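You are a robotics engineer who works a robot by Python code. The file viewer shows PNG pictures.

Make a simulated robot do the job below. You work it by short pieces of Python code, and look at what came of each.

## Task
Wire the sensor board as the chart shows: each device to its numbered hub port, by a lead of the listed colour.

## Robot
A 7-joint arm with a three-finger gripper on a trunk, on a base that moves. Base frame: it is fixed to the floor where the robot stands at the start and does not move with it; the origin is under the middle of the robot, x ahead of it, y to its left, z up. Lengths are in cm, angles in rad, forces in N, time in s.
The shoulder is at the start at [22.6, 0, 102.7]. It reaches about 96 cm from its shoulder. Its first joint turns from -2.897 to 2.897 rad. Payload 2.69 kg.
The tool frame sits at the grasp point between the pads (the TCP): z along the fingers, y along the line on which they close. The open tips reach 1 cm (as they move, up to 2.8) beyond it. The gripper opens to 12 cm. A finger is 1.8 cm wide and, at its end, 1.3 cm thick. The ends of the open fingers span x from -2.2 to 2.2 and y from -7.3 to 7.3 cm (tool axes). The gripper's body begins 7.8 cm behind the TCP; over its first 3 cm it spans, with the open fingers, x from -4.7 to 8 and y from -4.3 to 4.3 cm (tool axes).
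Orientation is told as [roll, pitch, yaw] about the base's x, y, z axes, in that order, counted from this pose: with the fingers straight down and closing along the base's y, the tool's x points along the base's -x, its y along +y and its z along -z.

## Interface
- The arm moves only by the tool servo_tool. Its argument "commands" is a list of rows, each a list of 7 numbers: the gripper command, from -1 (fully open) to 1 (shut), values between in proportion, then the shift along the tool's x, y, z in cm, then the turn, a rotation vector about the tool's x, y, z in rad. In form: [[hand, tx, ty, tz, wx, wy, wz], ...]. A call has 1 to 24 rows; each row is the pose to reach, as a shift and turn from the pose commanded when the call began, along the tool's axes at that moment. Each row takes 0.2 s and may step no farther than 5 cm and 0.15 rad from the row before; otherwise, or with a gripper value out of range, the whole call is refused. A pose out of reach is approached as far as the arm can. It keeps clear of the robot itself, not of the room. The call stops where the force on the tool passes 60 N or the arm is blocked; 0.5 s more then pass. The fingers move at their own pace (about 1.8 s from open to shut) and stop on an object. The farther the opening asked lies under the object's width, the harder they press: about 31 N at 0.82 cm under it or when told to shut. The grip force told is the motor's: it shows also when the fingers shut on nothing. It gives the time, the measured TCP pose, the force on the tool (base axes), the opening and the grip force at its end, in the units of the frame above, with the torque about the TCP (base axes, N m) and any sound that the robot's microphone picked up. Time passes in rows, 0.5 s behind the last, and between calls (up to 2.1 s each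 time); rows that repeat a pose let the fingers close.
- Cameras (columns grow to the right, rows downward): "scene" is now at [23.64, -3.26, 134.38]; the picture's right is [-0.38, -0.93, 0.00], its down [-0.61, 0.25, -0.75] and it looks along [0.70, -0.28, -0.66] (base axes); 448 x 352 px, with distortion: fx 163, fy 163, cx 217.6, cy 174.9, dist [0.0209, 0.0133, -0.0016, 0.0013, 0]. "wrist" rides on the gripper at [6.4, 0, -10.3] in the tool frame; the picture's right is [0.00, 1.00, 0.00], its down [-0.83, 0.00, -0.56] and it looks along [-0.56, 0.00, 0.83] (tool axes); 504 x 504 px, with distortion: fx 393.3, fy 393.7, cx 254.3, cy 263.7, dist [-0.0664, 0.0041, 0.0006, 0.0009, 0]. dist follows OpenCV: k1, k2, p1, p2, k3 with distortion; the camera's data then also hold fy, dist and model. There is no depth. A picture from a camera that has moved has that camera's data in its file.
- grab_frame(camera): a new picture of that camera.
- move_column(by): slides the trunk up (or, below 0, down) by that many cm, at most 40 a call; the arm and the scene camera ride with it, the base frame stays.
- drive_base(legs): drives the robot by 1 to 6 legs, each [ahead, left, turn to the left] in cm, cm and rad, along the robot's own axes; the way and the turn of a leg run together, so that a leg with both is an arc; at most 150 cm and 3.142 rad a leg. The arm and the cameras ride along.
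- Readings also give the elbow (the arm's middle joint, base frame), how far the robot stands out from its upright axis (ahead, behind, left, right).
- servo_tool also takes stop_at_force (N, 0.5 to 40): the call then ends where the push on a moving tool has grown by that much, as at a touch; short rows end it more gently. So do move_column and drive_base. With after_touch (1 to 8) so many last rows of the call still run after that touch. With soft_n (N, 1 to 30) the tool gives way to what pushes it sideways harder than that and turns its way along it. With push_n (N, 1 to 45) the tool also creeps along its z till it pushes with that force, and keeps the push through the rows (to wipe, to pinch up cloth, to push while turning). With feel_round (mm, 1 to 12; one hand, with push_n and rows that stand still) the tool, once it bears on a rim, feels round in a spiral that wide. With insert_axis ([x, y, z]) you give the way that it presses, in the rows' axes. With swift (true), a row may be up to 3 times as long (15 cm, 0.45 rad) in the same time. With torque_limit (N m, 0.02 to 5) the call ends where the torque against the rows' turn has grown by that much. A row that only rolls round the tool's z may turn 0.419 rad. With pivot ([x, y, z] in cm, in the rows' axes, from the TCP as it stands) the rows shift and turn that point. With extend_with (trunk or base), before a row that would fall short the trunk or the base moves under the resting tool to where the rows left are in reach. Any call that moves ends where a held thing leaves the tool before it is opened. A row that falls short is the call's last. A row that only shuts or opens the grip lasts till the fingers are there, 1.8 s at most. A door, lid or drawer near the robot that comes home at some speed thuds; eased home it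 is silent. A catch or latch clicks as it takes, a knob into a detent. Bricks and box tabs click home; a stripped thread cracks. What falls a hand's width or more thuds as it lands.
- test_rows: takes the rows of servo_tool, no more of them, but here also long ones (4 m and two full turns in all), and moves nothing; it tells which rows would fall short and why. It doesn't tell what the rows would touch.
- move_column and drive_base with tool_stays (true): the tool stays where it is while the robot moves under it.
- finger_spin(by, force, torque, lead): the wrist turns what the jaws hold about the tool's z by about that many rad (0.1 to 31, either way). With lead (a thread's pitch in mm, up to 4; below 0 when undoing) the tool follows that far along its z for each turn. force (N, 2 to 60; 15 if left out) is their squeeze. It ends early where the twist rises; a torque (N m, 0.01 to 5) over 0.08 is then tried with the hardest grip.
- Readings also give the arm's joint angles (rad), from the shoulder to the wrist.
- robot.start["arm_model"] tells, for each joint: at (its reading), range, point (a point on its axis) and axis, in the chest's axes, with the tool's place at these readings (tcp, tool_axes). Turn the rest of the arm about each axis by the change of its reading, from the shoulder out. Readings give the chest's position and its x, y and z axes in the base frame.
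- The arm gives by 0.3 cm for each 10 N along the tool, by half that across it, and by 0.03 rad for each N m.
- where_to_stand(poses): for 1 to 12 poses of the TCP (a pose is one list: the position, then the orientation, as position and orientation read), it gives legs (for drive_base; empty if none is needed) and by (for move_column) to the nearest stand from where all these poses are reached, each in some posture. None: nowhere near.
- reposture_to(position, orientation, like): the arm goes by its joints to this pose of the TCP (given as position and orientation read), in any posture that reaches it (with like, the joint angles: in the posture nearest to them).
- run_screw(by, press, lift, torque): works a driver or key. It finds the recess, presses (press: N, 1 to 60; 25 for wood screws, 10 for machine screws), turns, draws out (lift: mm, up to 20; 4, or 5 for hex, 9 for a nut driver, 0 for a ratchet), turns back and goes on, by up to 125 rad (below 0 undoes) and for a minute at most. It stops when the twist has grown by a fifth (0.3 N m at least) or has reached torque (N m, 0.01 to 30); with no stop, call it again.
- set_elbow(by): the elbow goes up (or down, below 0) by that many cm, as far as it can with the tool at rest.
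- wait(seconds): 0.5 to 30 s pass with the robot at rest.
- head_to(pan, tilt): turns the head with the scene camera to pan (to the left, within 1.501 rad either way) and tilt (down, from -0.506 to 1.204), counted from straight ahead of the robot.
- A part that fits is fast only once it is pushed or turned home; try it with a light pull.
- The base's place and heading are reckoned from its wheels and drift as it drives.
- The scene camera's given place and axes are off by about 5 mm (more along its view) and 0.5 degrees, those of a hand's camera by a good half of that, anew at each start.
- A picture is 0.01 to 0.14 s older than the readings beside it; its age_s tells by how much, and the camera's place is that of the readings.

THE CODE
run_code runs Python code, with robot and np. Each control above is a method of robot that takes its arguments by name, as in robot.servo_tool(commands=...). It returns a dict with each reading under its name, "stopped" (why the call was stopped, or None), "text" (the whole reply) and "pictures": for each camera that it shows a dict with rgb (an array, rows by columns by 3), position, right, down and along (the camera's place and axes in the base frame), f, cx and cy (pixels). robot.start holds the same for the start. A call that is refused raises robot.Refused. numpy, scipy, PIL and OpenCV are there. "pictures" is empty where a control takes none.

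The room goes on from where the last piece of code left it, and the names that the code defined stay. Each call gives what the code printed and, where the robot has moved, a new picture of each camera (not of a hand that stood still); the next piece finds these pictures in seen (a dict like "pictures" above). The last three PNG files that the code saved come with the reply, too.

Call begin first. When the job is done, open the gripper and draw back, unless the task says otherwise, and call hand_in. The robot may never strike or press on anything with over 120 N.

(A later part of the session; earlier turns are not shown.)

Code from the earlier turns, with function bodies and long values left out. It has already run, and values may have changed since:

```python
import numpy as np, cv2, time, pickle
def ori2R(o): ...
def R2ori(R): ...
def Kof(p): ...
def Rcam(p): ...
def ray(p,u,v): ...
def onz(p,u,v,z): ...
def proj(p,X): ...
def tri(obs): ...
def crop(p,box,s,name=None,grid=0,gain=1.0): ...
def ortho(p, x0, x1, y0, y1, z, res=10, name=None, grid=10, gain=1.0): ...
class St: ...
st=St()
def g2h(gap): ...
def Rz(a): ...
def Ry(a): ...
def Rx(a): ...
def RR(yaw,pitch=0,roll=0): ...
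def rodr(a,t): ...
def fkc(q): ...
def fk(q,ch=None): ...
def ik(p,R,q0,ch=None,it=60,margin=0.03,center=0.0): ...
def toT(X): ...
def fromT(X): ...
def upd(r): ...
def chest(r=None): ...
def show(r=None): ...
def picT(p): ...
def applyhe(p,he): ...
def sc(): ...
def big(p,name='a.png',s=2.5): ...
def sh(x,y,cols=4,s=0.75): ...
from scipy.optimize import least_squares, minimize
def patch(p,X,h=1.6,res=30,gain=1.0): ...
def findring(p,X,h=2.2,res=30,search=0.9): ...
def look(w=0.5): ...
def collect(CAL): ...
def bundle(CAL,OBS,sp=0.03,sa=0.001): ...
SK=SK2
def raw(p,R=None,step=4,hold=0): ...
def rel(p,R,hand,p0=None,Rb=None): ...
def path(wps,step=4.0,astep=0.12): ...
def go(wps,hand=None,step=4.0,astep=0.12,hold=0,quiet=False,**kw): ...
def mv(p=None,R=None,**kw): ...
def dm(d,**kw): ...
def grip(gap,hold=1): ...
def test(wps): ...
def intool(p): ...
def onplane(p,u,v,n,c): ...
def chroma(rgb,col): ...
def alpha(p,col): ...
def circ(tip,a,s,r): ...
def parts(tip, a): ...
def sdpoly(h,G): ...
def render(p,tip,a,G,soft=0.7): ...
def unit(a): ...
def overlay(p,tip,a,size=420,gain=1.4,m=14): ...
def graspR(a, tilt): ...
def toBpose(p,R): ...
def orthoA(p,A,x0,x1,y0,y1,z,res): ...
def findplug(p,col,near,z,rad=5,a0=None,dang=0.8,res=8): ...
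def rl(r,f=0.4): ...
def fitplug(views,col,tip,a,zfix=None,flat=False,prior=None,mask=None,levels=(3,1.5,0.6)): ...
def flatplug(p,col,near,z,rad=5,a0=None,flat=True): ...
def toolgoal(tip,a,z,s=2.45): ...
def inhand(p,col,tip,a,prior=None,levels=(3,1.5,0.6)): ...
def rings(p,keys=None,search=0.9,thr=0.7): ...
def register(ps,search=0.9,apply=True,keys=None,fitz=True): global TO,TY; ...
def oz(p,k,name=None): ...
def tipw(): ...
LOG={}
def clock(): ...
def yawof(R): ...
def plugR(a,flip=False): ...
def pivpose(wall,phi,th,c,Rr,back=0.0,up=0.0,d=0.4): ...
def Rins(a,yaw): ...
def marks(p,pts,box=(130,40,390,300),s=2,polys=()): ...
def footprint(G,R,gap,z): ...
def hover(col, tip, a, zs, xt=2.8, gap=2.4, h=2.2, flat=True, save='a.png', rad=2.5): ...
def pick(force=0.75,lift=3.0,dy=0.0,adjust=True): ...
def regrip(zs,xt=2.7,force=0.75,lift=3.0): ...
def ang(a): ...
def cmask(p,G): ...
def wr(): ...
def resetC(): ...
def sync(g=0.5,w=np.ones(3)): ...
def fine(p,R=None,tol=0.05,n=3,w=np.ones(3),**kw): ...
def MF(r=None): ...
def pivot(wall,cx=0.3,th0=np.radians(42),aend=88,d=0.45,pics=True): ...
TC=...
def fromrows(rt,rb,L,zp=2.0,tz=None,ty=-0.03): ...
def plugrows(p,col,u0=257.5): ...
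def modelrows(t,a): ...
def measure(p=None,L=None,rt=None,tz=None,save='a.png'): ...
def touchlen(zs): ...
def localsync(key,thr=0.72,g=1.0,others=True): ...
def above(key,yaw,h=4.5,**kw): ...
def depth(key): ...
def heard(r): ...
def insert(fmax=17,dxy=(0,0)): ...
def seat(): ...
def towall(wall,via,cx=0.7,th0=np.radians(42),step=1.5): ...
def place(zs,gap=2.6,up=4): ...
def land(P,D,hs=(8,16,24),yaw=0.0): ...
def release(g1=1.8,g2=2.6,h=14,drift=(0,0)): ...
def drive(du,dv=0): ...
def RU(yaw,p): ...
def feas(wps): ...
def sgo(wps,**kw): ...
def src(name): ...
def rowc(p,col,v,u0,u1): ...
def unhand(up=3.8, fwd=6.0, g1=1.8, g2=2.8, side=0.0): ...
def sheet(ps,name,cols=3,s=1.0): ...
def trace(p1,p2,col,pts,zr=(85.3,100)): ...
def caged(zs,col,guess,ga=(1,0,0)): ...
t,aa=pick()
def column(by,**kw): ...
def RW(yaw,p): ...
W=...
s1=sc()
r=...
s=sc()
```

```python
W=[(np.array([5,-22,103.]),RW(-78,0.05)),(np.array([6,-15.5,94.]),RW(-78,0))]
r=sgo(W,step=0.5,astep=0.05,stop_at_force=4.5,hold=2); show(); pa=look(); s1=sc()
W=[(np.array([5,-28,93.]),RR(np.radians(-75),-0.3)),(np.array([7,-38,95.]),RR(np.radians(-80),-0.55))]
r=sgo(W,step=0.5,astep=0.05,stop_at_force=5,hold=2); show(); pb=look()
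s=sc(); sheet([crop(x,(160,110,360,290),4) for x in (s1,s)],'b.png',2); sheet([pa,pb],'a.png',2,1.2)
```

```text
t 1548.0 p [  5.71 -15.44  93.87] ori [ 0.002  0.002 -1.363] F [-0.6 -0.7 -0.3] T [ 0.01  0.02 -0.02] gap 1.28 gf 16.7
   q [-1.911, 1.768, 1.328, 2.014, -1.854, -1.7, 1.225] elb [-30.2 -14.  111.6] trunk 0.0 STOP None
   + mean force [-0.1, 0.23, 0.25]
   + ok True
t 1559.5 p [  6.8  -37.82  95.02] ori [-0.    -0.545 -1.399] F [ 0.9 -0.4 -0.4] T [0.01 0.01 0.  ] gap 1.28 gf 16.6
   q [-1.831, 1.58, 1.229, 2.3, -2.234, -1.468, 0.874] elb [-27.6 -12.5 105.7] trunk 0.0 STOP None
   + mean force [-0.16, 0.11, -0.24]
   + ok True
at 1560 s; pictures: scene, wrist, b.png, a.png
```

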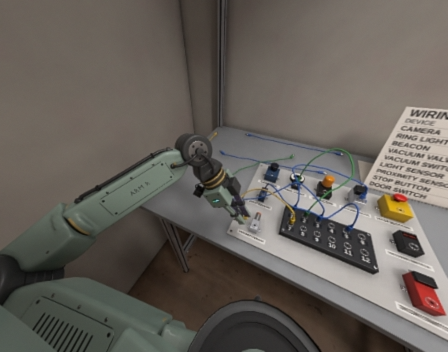

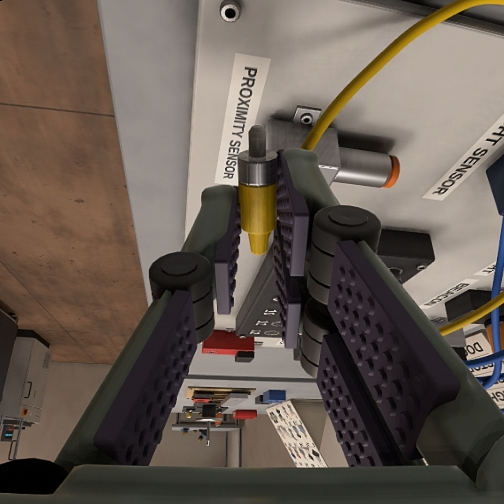

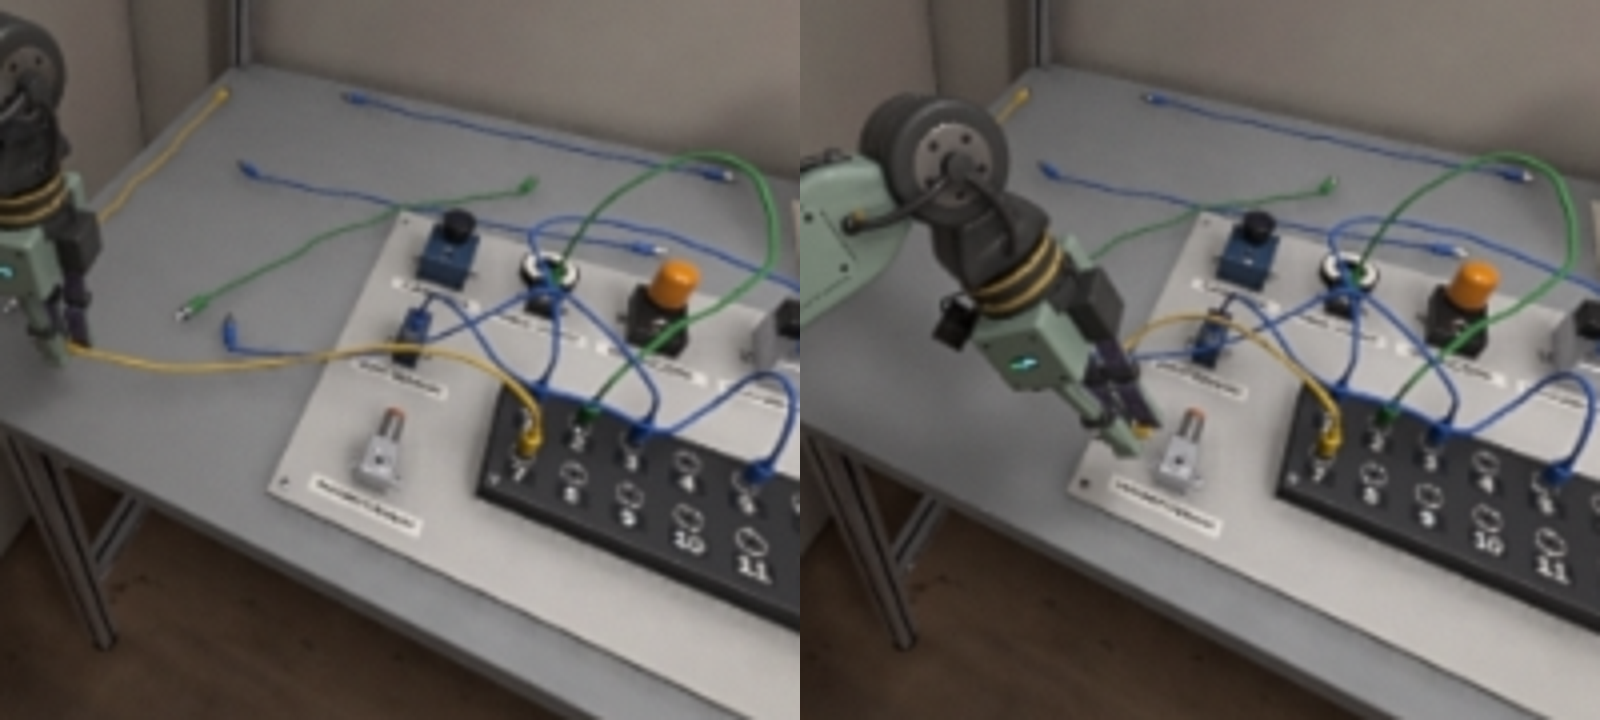

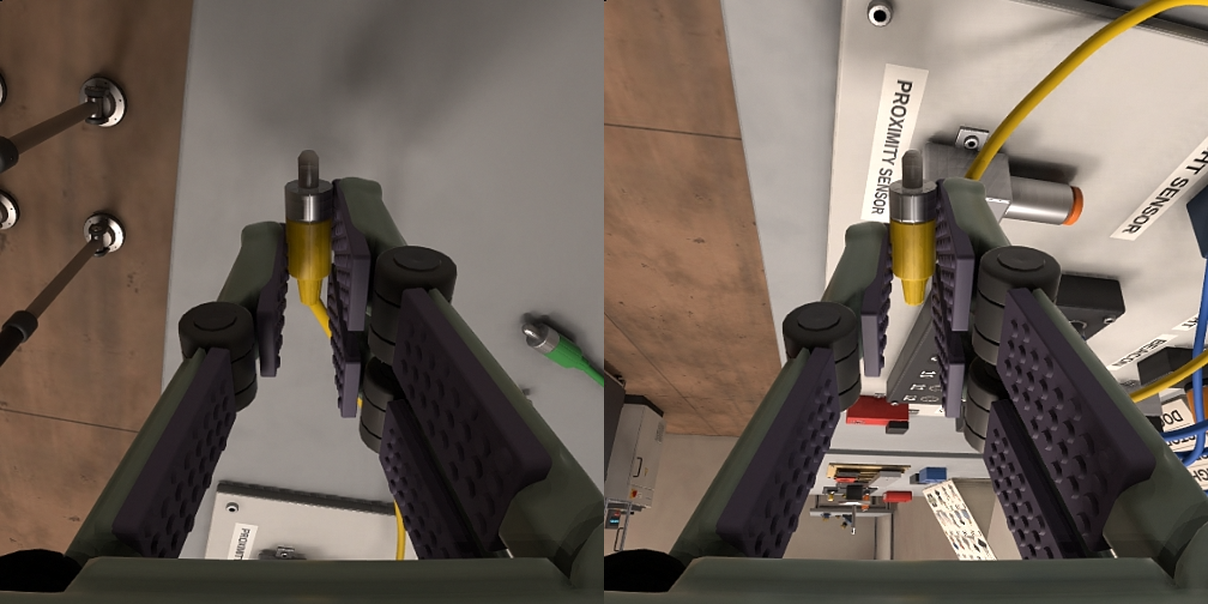

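```python
PRw=((9.2,-44.05,88.55),-np.pi/2)
towall(PRw,[(np.array([7,-47,96.]),RR(np.radians(-85),-0.7))]); show()
p=look(); big(p,'a.png',1.6); s=sc(); crop(s,(200,130,360,280),6,'b.png')
```

```text
t 1564.1 p [  9.16 -45.75  93.93] ori [-0.001 -0.735 -1.563] F [-0.   0.5 -0.6] T [-0.03 -0.01 -0.04] gap 1.28 gf 16.6
   q [-1.653, 1.524, 1.286, 2.288, -2.304, -1.36, 0.915] elb [-21.1 -12.1 102.2] trunk 0.0 STOP None
   + ok True
at 1565 s; pictures: scene, wrist, a.png, b.png
```

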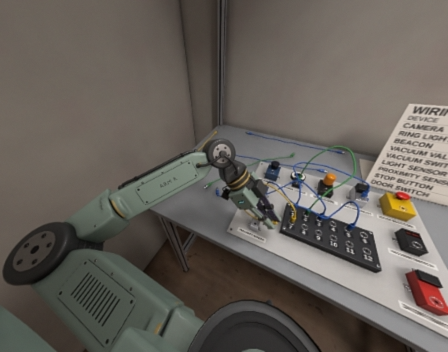

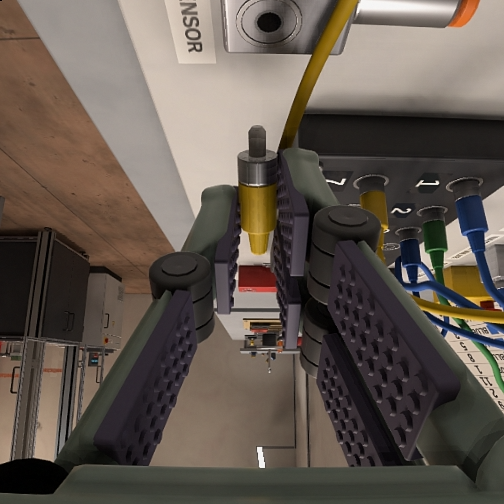

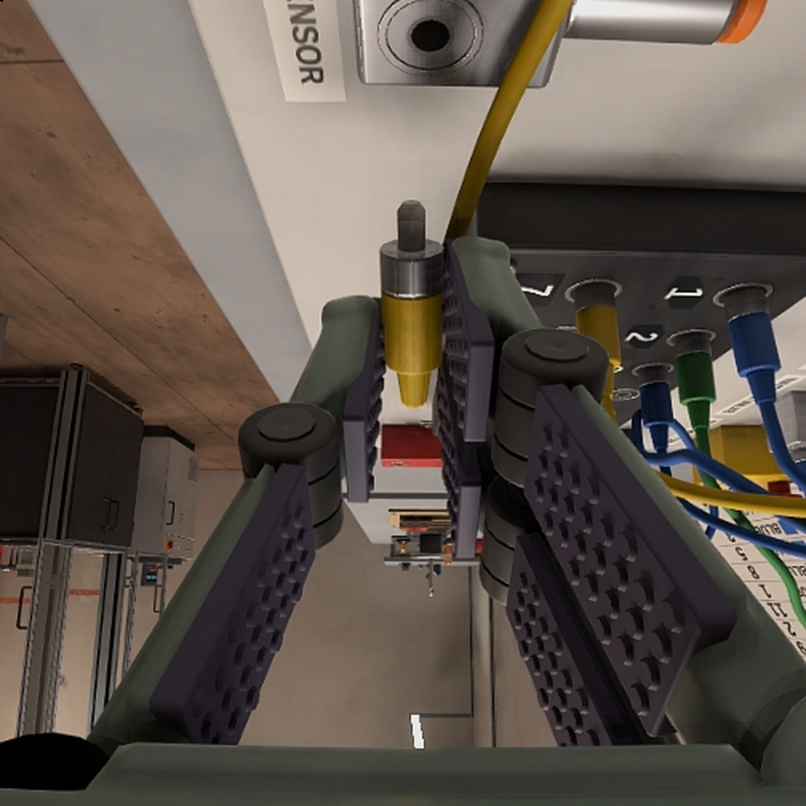

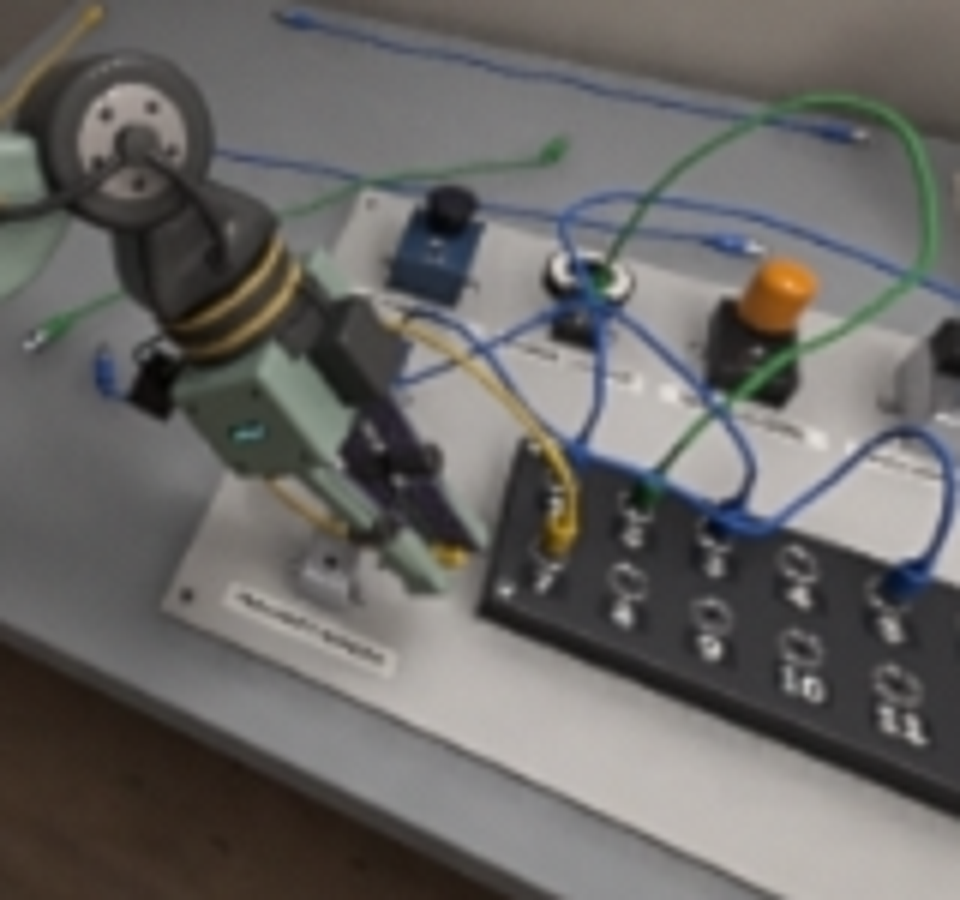

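```python
e1,e2=onz(p,226,52.5,88.55),onz(p,338,54,88.55); print(e1.round(2),e2.round(2))
PRw=((e1[0]+0.95,(e1[1]+e2[1])/2,88.55),-np.pi/2)
seq=pivot(PRw,aend=82); 
show()
if seq:
    st.L-=0.12; sheet(seq,'b.png',3,0.8); t,a=measure()
```

```text
[  8.15 -43.86  88.55] [ 11.49 -43.86  88.55]
   piv 0.2 F [  1.7 -10.9   1.5] gap 1.28
   piv 0.45 F [-0.1 -9.5  3.5] gap 1.31
   piv 0.72 F [-2.  -6.6  0.8] gap 1.29
   piv 1.0 F [ 0.5 -5.2  0.7] gap 1.29
t 1577.3 p [  8.89 -45.24  94.25] ori [-0.    -0.138 -1.566] F [-0.4 -0.3 -0.9] T [-0.01 -0.01  0.01] gap 1.29 gf 17.1
   q [-1.471, 1.89, 1.222, 2.361, -2.121, -1.464, 0.628] elb [-14.5 -14.8 115.8] trunk 0.2 STOP None
   + ok True
   measure rows 187.6 166.8 uc 257.2 tip [ 0.66 -0.02  4.25] ang 97.7 pivot x 0.97 gap 1.29
at 1578 s; pictures: scene, wrist, b.png, a.png
```

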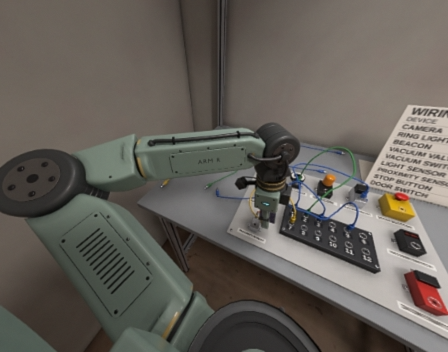

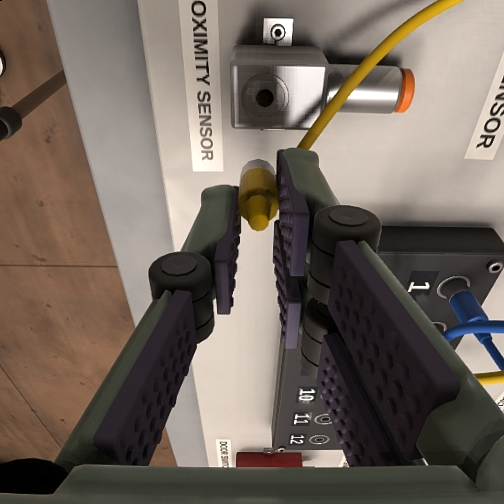

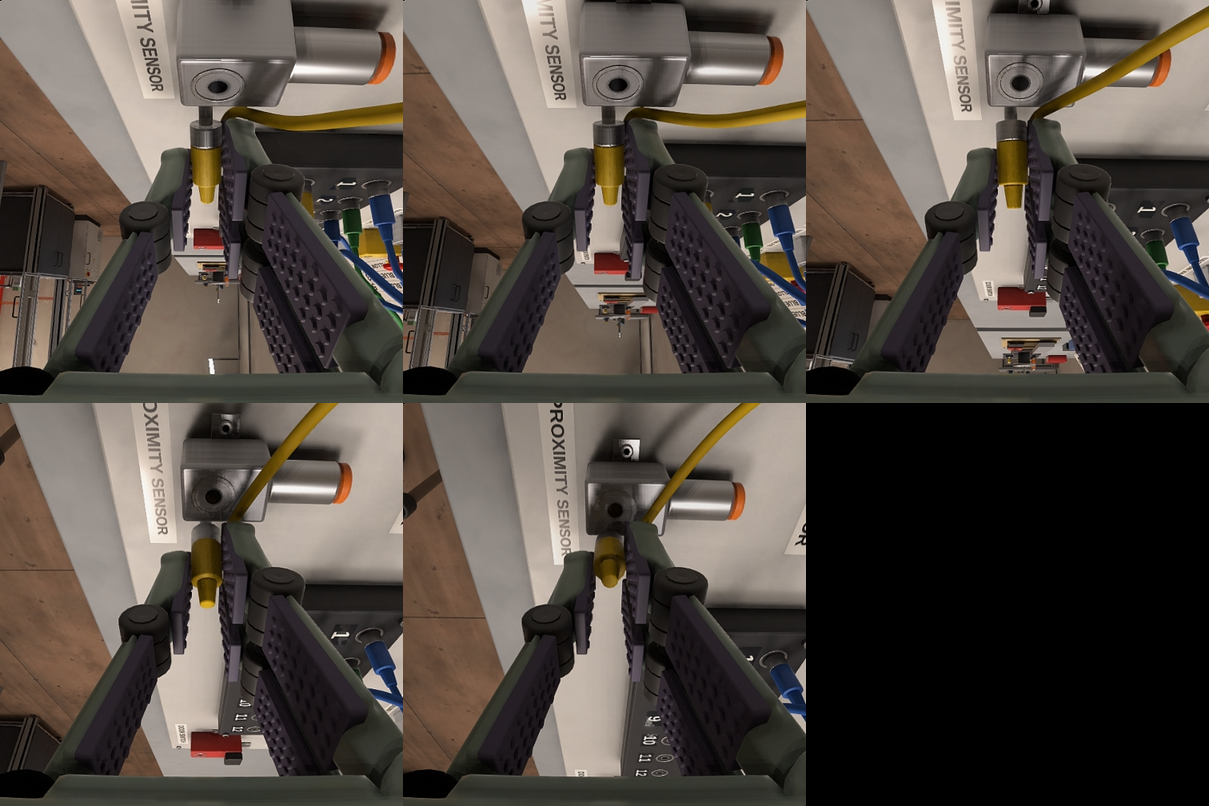

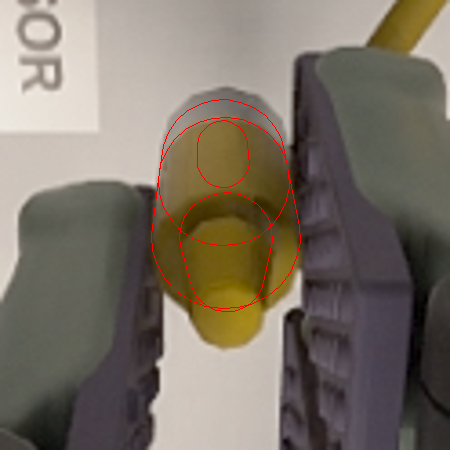

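```python
st.H=(np.array([1.05,0,4.25]),unit([0.07,0,1]))
W=[(np.array([9,-42,104.]),RW(-90,0)),(np.array([13,-38,118.]),RW(-95,0.45)),(np.array([22,-44,130.]),RW(-135,0.8)),(np.array([26,-58,130.]),RW(-190,0.8)),(np.array([29,-71,122.]),RW(-225,0.5)),(np.array([31,-78,110.]),RW(-237,0.15))]
test(W)
S=[]
for w in (W[:2],W[2:3],W[3:4]):
    r=sgo(w,step=0.5,astep=0.05,stop_at_force=4.5,hold=1); S.append(sc())
    if not r['ok']: break
show()
sheet([crop(x,(200,60,420,270),2.6) for x in S],'b.png',3)
```

```text
every row is in reach
t 1605.3 p [ 25.97 -58.01 129.82] ori [-0.182  0.782  2.893] F [ 0.2 -0.3 -0.1] T [ 0.04 -0.02 -0.01] gap 1.29 gf 17.3
   q [-0.791, 2.169, 0.805, 1.677, -1.573, -1.805, 2.274] elb [  0.6 -29.7 125.7] trunk 0.2 STOP None
   + ok True
at 1605 s; pictures: scene, wrist, b.png
```

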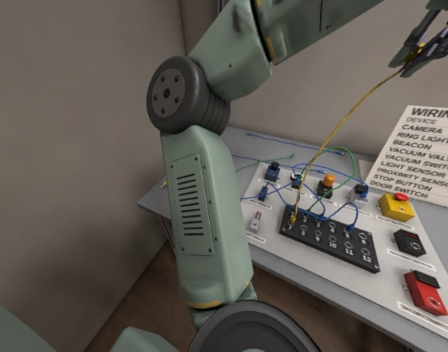

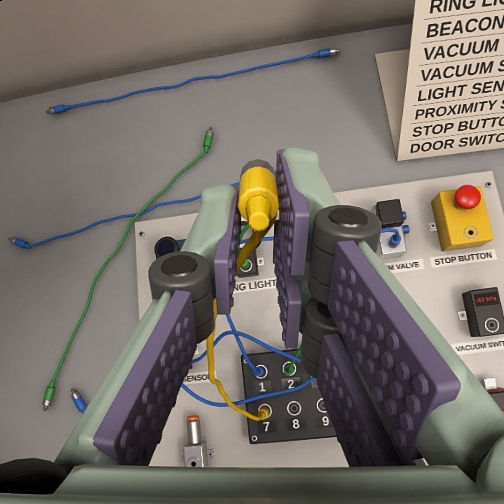

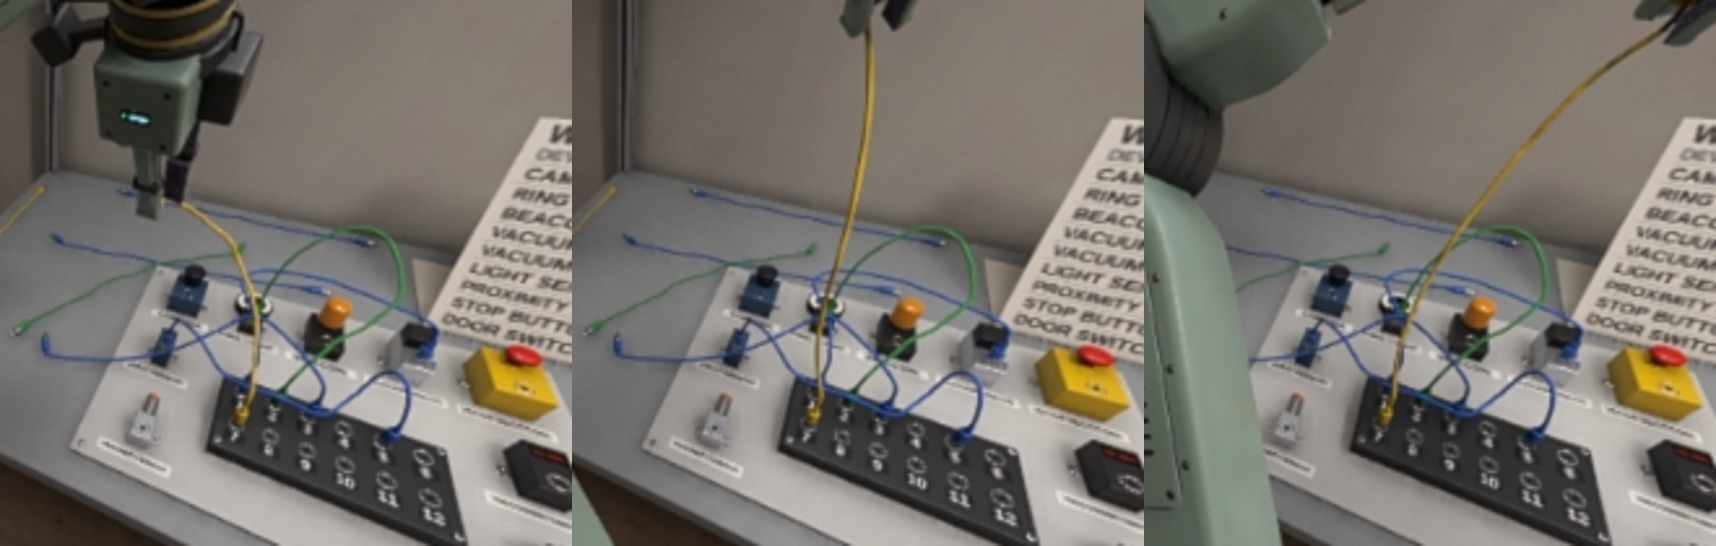

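```python
p0=look(); t,a=measure(p0,save='c.png')
S=[];Pp=[]
for w in (W[4:5],W[5:6],[(np.array([31.5,-79,103.]),RW(-237,0))]):
    r=sgo(w,step=0.5,astep=0.05,stop_at_force=4.5,hold=1); S.append(sc()); Pp.append(look())
    if not r['ok']: break
show()
sheet([crop(x,(250,100,448,270),2.8) for x in S],'b.png',3); sheet(Pp[-2:],'a.png',2,1.5)
```

```text
measure rows 189.8 166.8 uc 257.6 tip [ 0.73 -0.01  4.26] ang 95.5 pivot x 0.95 gap 1.29
t 1625.1 p [ 31.52 -79.24 103.12] ori [ 0.002 -0.001  2.152] F [-1.5  0.1  0.5] T [-0.02 -0.01  0.  ] gap 1.29 gf 16.9
   q [-0.002, 1.758, 1.178, 1.094, -1.562, -2.002, 3.011] elb [ 13.9 -51.5 111.3] trunk 0.2 STOP None
   + mean force [0.14, -0.2, -0.05]
at 1625 s; pictures: scene, wrist, c.png, b.png, a.png
```

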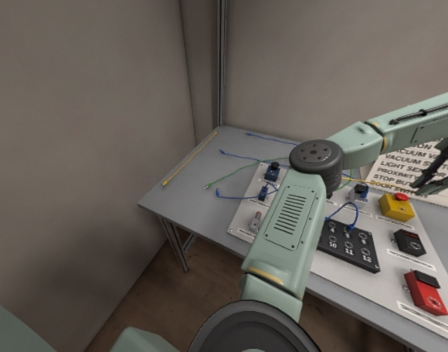

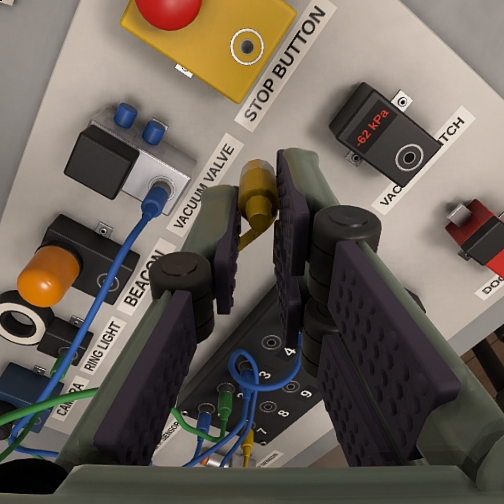

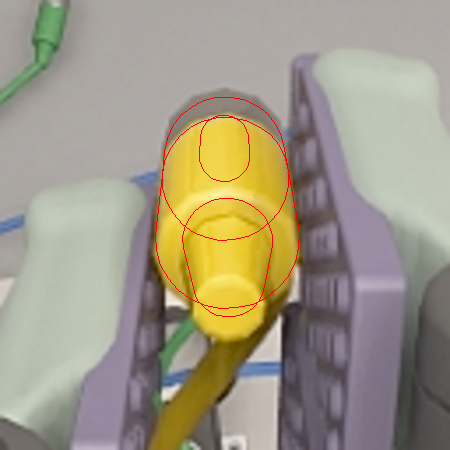

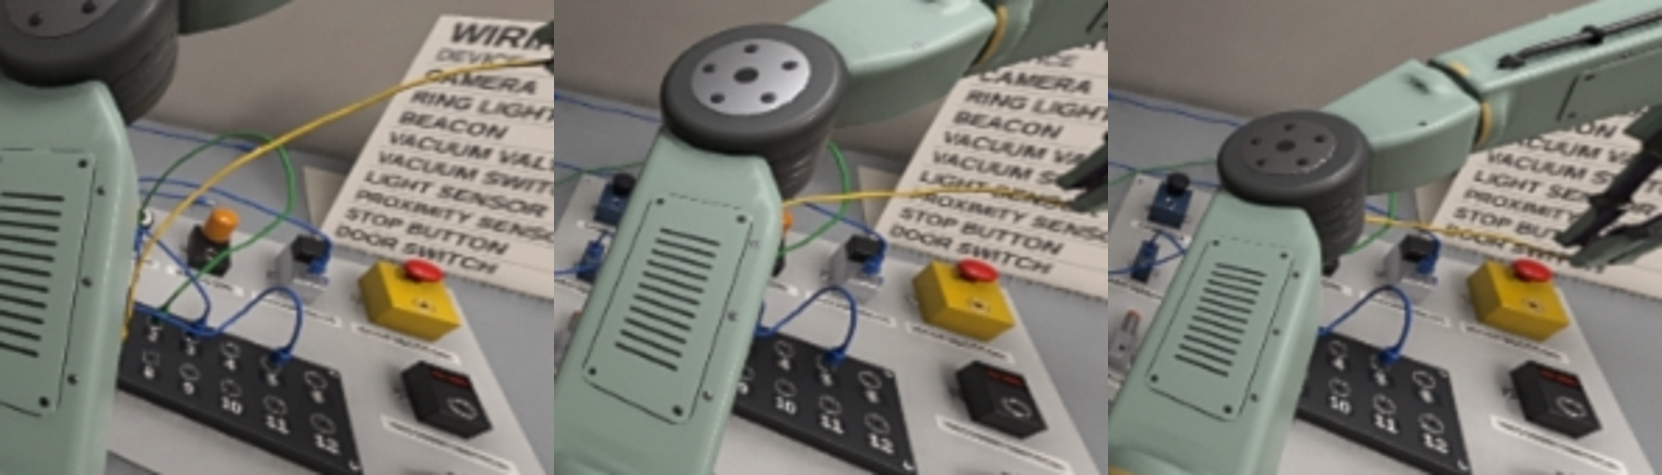

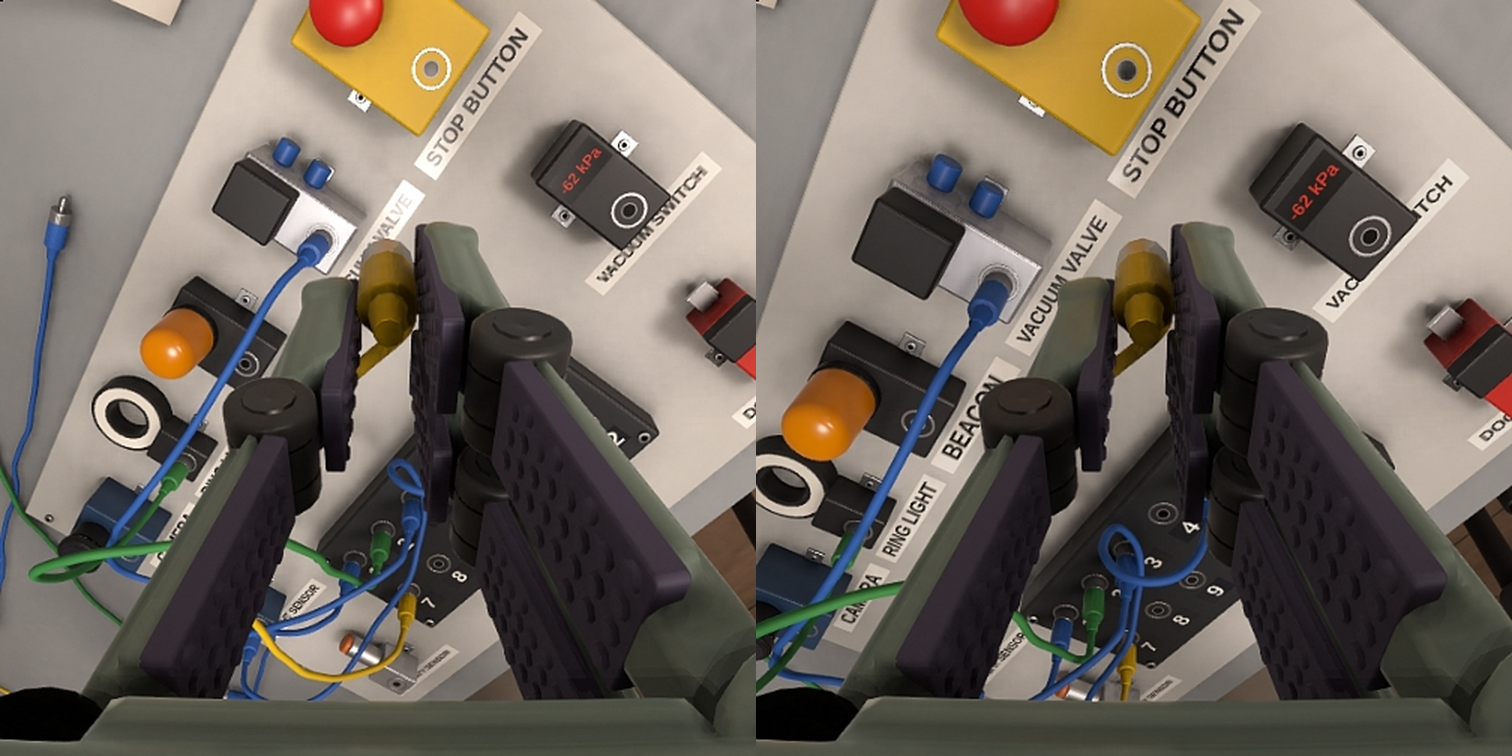

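```python
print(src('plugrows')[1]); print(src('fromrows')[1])
r=sgo([(np.array([33.5,-81.5,101.5]),RW(-218,0))],step=0.5,astep=0.05,stop_at_force=4.5,hold=1); p=look(); show()
print(rings(p,['stop','vsw'],0.8,thr=0.5),rings(Pp[-1],['stop','vsw'],0.8,thr=0.5))
sheet([crop(x,(232,150,286,240),9,grid=5,gain=1.2) for x in (p0,p)],'a.png',2); big(p,'b.png',1.6)
```

```text
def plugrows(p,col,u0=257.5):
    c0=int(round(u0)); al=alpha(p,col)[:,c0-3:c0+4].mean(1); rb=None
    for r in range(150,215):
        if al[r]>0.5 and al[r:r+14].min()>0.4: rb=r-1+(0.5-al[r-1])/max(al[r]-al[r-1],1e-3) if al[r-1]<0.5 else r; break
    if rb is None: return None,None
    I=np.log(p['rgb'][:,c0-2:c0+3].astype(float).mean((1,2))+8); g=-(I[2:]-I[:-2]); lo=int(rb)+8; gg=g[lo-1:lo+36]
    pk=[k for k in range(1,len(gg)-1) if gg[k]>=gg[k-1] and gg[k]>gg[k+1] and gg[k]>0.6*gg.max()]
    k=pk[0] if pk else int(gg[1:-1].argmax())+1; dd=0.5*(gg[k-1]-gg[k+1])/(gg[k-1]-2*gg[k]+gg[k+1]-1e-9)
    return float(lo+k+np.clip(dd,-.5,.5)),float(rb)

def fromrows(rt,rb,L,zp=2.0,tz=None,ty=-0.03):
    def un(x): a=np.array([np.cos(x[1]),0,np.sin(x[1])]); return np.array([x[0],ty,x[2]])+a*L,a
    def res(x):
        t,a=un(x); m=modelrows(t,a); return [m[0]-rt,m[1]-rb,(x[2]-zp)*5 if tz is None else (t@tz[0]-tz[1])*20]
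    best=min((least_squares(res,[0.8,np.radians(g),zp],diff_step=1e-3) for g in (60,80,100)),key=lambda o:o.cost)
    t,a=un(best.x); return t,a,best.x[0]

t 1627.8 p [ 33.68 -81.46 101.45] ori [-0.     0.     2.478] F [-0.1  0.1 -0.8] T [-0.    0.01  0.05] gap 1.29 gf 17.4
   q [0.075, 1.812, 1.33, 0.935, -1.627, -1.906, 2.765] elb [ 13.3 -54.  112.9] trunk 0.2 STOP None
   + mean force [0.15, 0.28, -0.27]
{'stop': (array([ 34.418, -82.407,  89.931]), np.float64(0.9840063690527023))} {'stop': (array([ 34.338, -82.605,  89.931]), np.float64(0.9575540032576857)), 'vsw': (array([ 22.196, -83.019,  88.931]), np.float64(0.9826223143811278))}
at 1628 s; pictures: scene, wrist, a.png, b.png
```

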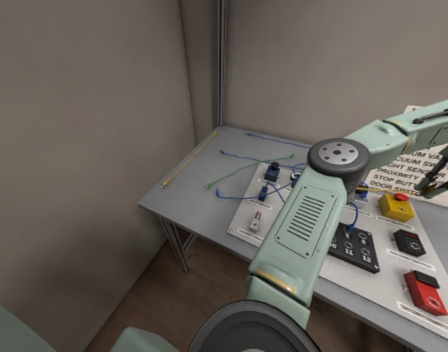

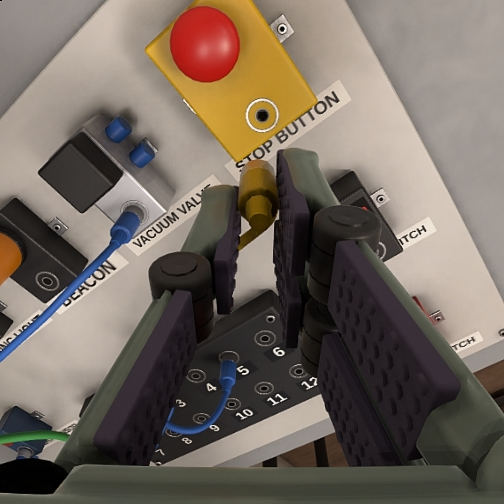

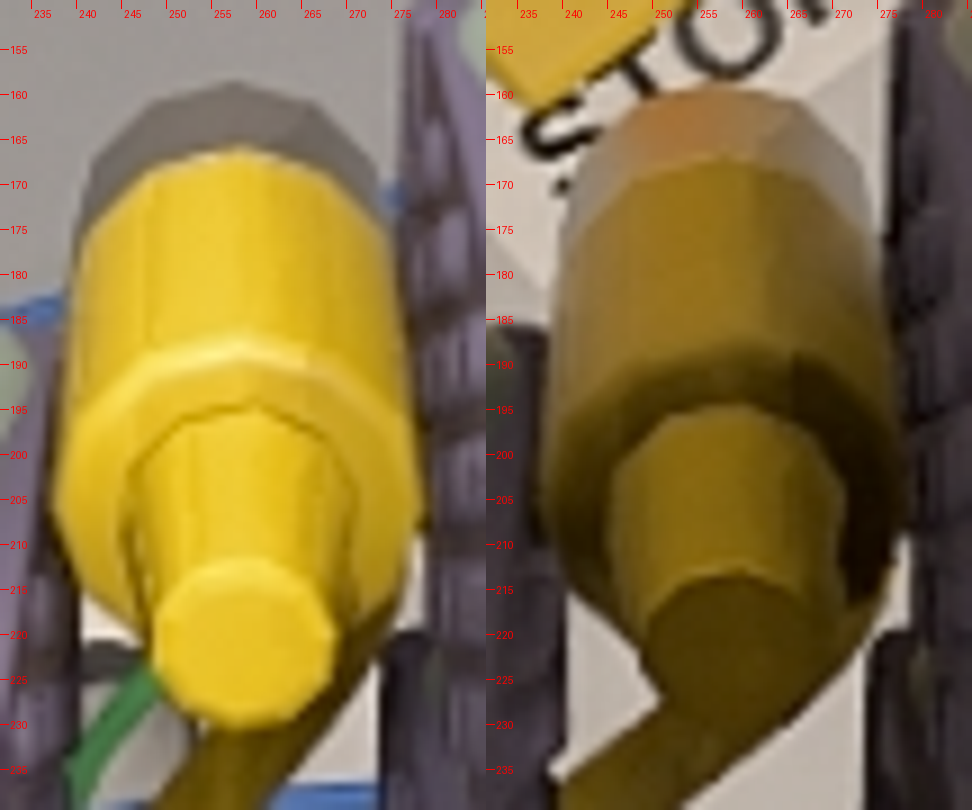

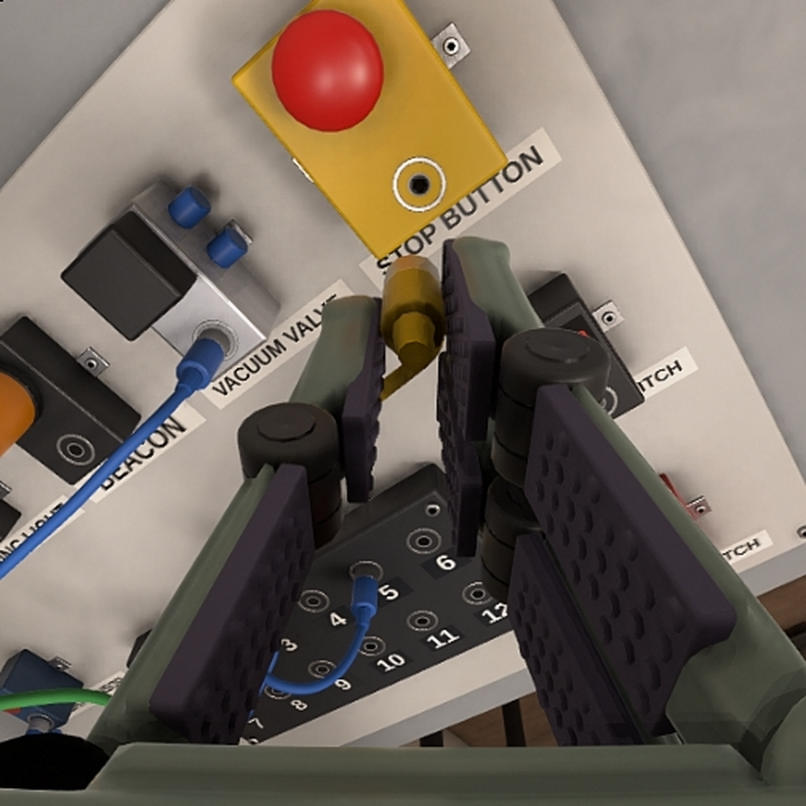

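```python
sheet([crop(x,(232,150,286,240),7.5,grid=5,gain=1.3) for x in (LOG['p5'][0],LOG['p7'][0],p0,p)],'a.png',4)
def mrows(t,a):
    f=lambda s,r:proj(TC,circ(t,a,s,r))[:,1]
    return np.array([f(0.95,.65).min(),f(1.75,.65).min(),f(3.47,.65).min(),f(3.55,.39).min(),f(4.55,.29).min(),f(4.55,.29).max()])
print(mrows(*LOG['p5'][1]).round(1),mrows(*LOG['p7'][1]).round(1))
def fitrows(obs,L,zp=2.0):
    obs=np.array(obs,float); m=~np.isnan(obs)
    def un(x): a=np.array([np.cos(x[1]),0,np.sin(x[1])]); return np.array([x[0],-0.01,zp])+a*L,a
    o=least_squares(lambda x:(mrows(*un(x))-obs)[m],[0.8,1.5],diff_step=1e-3); t,a=un(o.x); print('   fitrows tip',t.round(2),'ang',round(ang(a),1),'pivot',round(o.x[0],2),'res',o.fun.round(1)); return t,a
for L in (st.L-0.15,st.L,st.L+0.15): fitrows([159,166.8,188.3,194.5,212.8,231],L)
b=onz(p,205,44,91.6); print('button',b.round(2),(onz(p,227,73,91.4)-SK['stop']).round(2), st.L)
```

```text
[159.8 165.6 180.6 189.8 204.6 223.6] [158.1 165.4 184.  193.2 210.2 228.6]
   fitrows tip [ 0.92 -0.01  4.12] ang 90.9 pivot 0.95 res [ 0.3  0.1 -2.   1.   0.3  0.5]
   fitrows tip [ 0.88 -0.01  4.27] ang 90.4 pivot 0.89 res [ 0.2  0.1 -1.8  1.   0.4  0.2]
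   fitrows tip [ 0.84 -0.01  4.42] ang 90.0 pivot 0.84 res [ 0.1  0.1 -1.7  1.1  0.4 -0. ]
button [ 38.88 -82.5   91.6 ] [ 3.09 -0.1   1.47] 2.2699999999999996
at 1628 s; pictures: a.png
```

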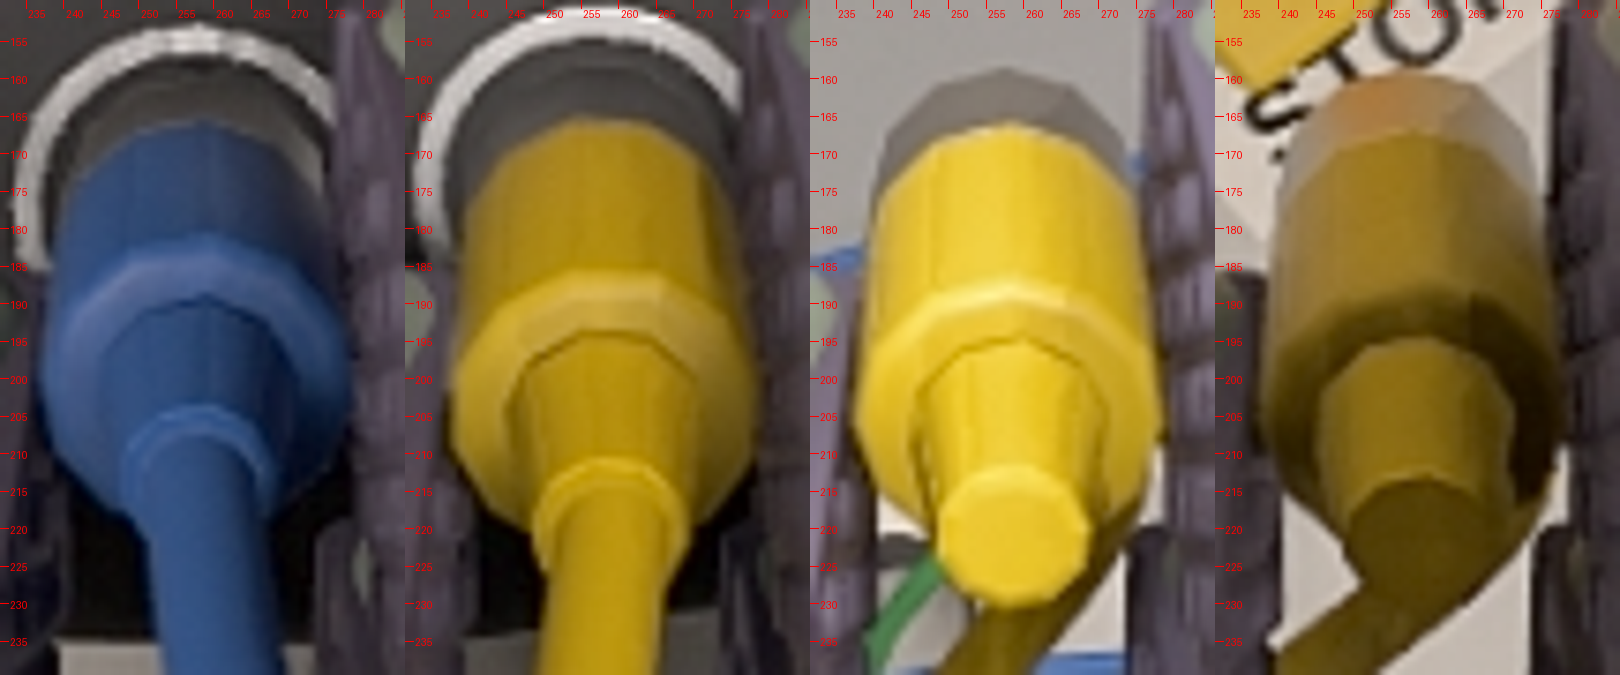

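```python
st.H=fitrows([159,166.8,np.nan,194.5,212.8,231],st.L)
Y=np.radians(-218)
r=above('stop',Y,h=3.6,step=0.4,stop_at_force=4.5); print(r['ok']); pa=st.pic; show()
if r['ok']:
    ok=insert(); show()
    if ok: print(seat())
    sheet([crop(pa,(130,20,370,280),2.3),crop(st.pre,(190,100,330,280),3.33),crop(st.post,(190,100,330,280),3.33)],'a.png',3)
```

```text
fitrows tip [ 0.88 -0.01  4.27] ang 90.6 pivot 0.9 res [-0.  -0.2  0.6 -0.2 -0.2]
   rings {'stop': np.float64(0.97)} off [ 0.2  -0.19  0.  ] corr [-0.08 -0.03 -0.24]
   rings {'stop': np.float64(0.97)} off [ 0.32 -0.07  0.  ] corr [0.06 0.02 0.08]
True
t 1630.9 p [ 33.84 -81.87  97.87] ori [-0.006  0.01   2.479] F [ 0.4 -0.1  0.5] T [-0.04  0.    0.04] gap 1.29 gf 17.1
   q [0.047, 1.751, 1.333, 1.014, -1.592, -1.857, 2.728] elb [ 13.7 -53.3 110.6] trunk 0.2 STOP None
   + ok True
   no ring seen
   SOUND heard snap
   depth,Fz,Fxy [(-0.22, -0.2, 0.2), (-0.2, -0.3, 0.1), (-0.03, 2.1, 1.6), (0.1, 3.8, 0.1), (0.13, 5.5, 0.1), (0.3, 7.4, 0.8), (0.38, 9.1, 1.3), (0.43, 11.0, 0.7), (0.82, 9.6, 1.0)] snap True
t 1641.8 p [ 33.68 -81.88  93.49] ori [-0.001  0.015  2.479] F [-0.5  0.7  9.8] T [ 0.02 -0.03  0.  ] gap 1.29 gf 16.8
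   q [0.016, 1.682, 1.358, 1.089, -1.566, -1.801, 2.697] elb [ 14.6 -51.8 108.7] trunk 0.2 STOP None
   + mean force [0.88, 0.55, 9.62]
   + heard snap
   + ok True
   pressed [ 0.9  0.  15.5] depth 0.64
   pulled [ 0.6  0.5 -2.6] depth 0.54
True
at 1650 s; pictures: scene, wrist, a.png
```

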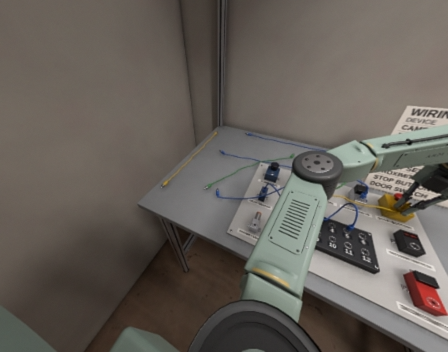

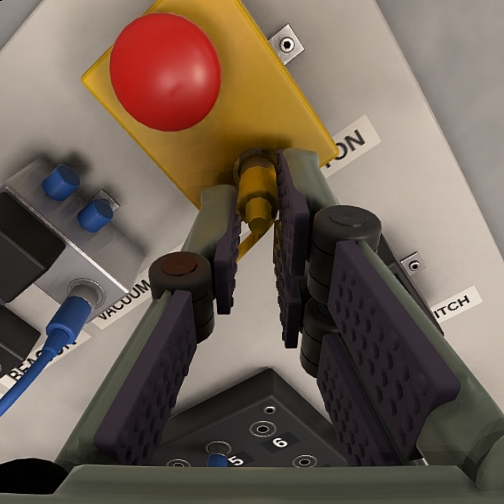

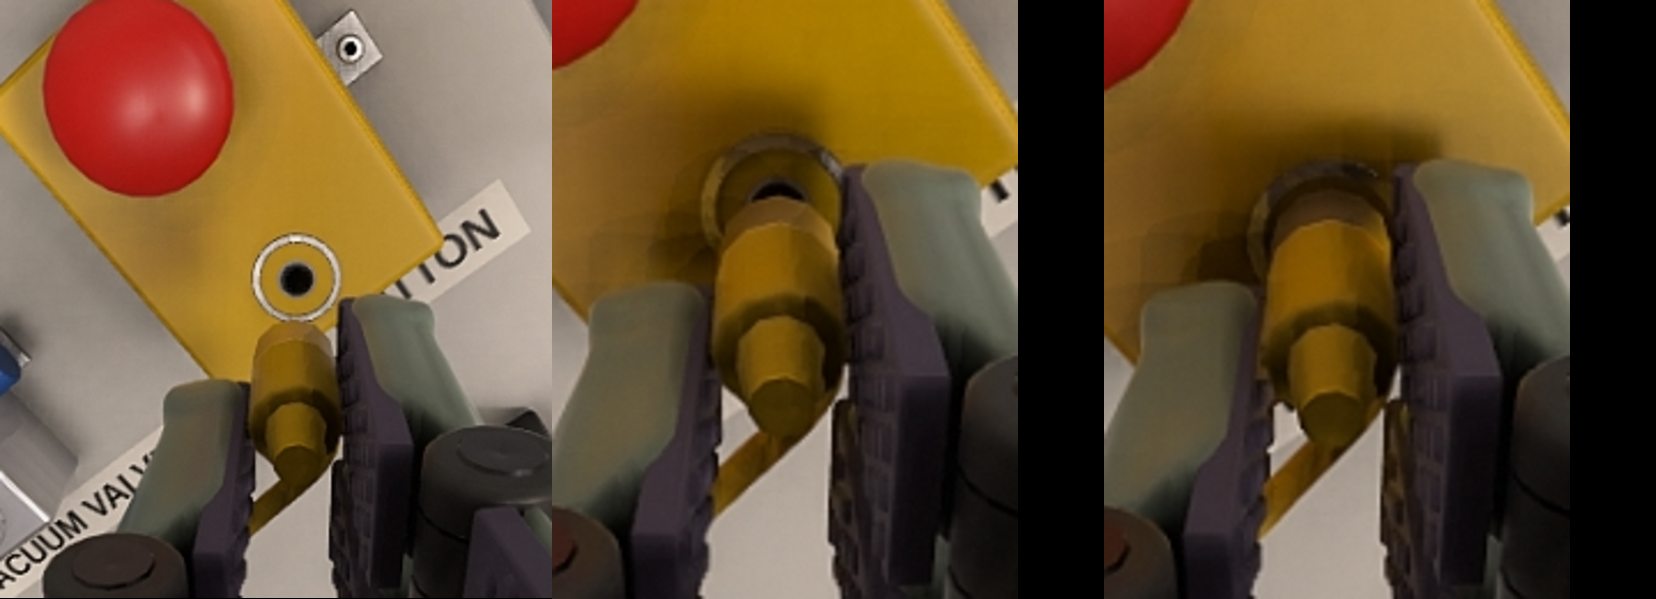

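```python
grip(1.8,hold=1); r=dm([0,0,6],step=0.3,stop_at_force=4.5,hold=2); print(r['ok']); pa=look()
if r['ok']:
    r=dm([0,0,5],step=0.4,stop_at_force=4.5,hold=2); print(r['ok'])
pb=look(); s=sc(); sheet([pa,pb],'a.png',2,1.3); crop(s,(300,130,448,270),6,'b.png')
```

```text
True
True
at 1659 s; pictures: scene, wrist, a.png, b.png
```

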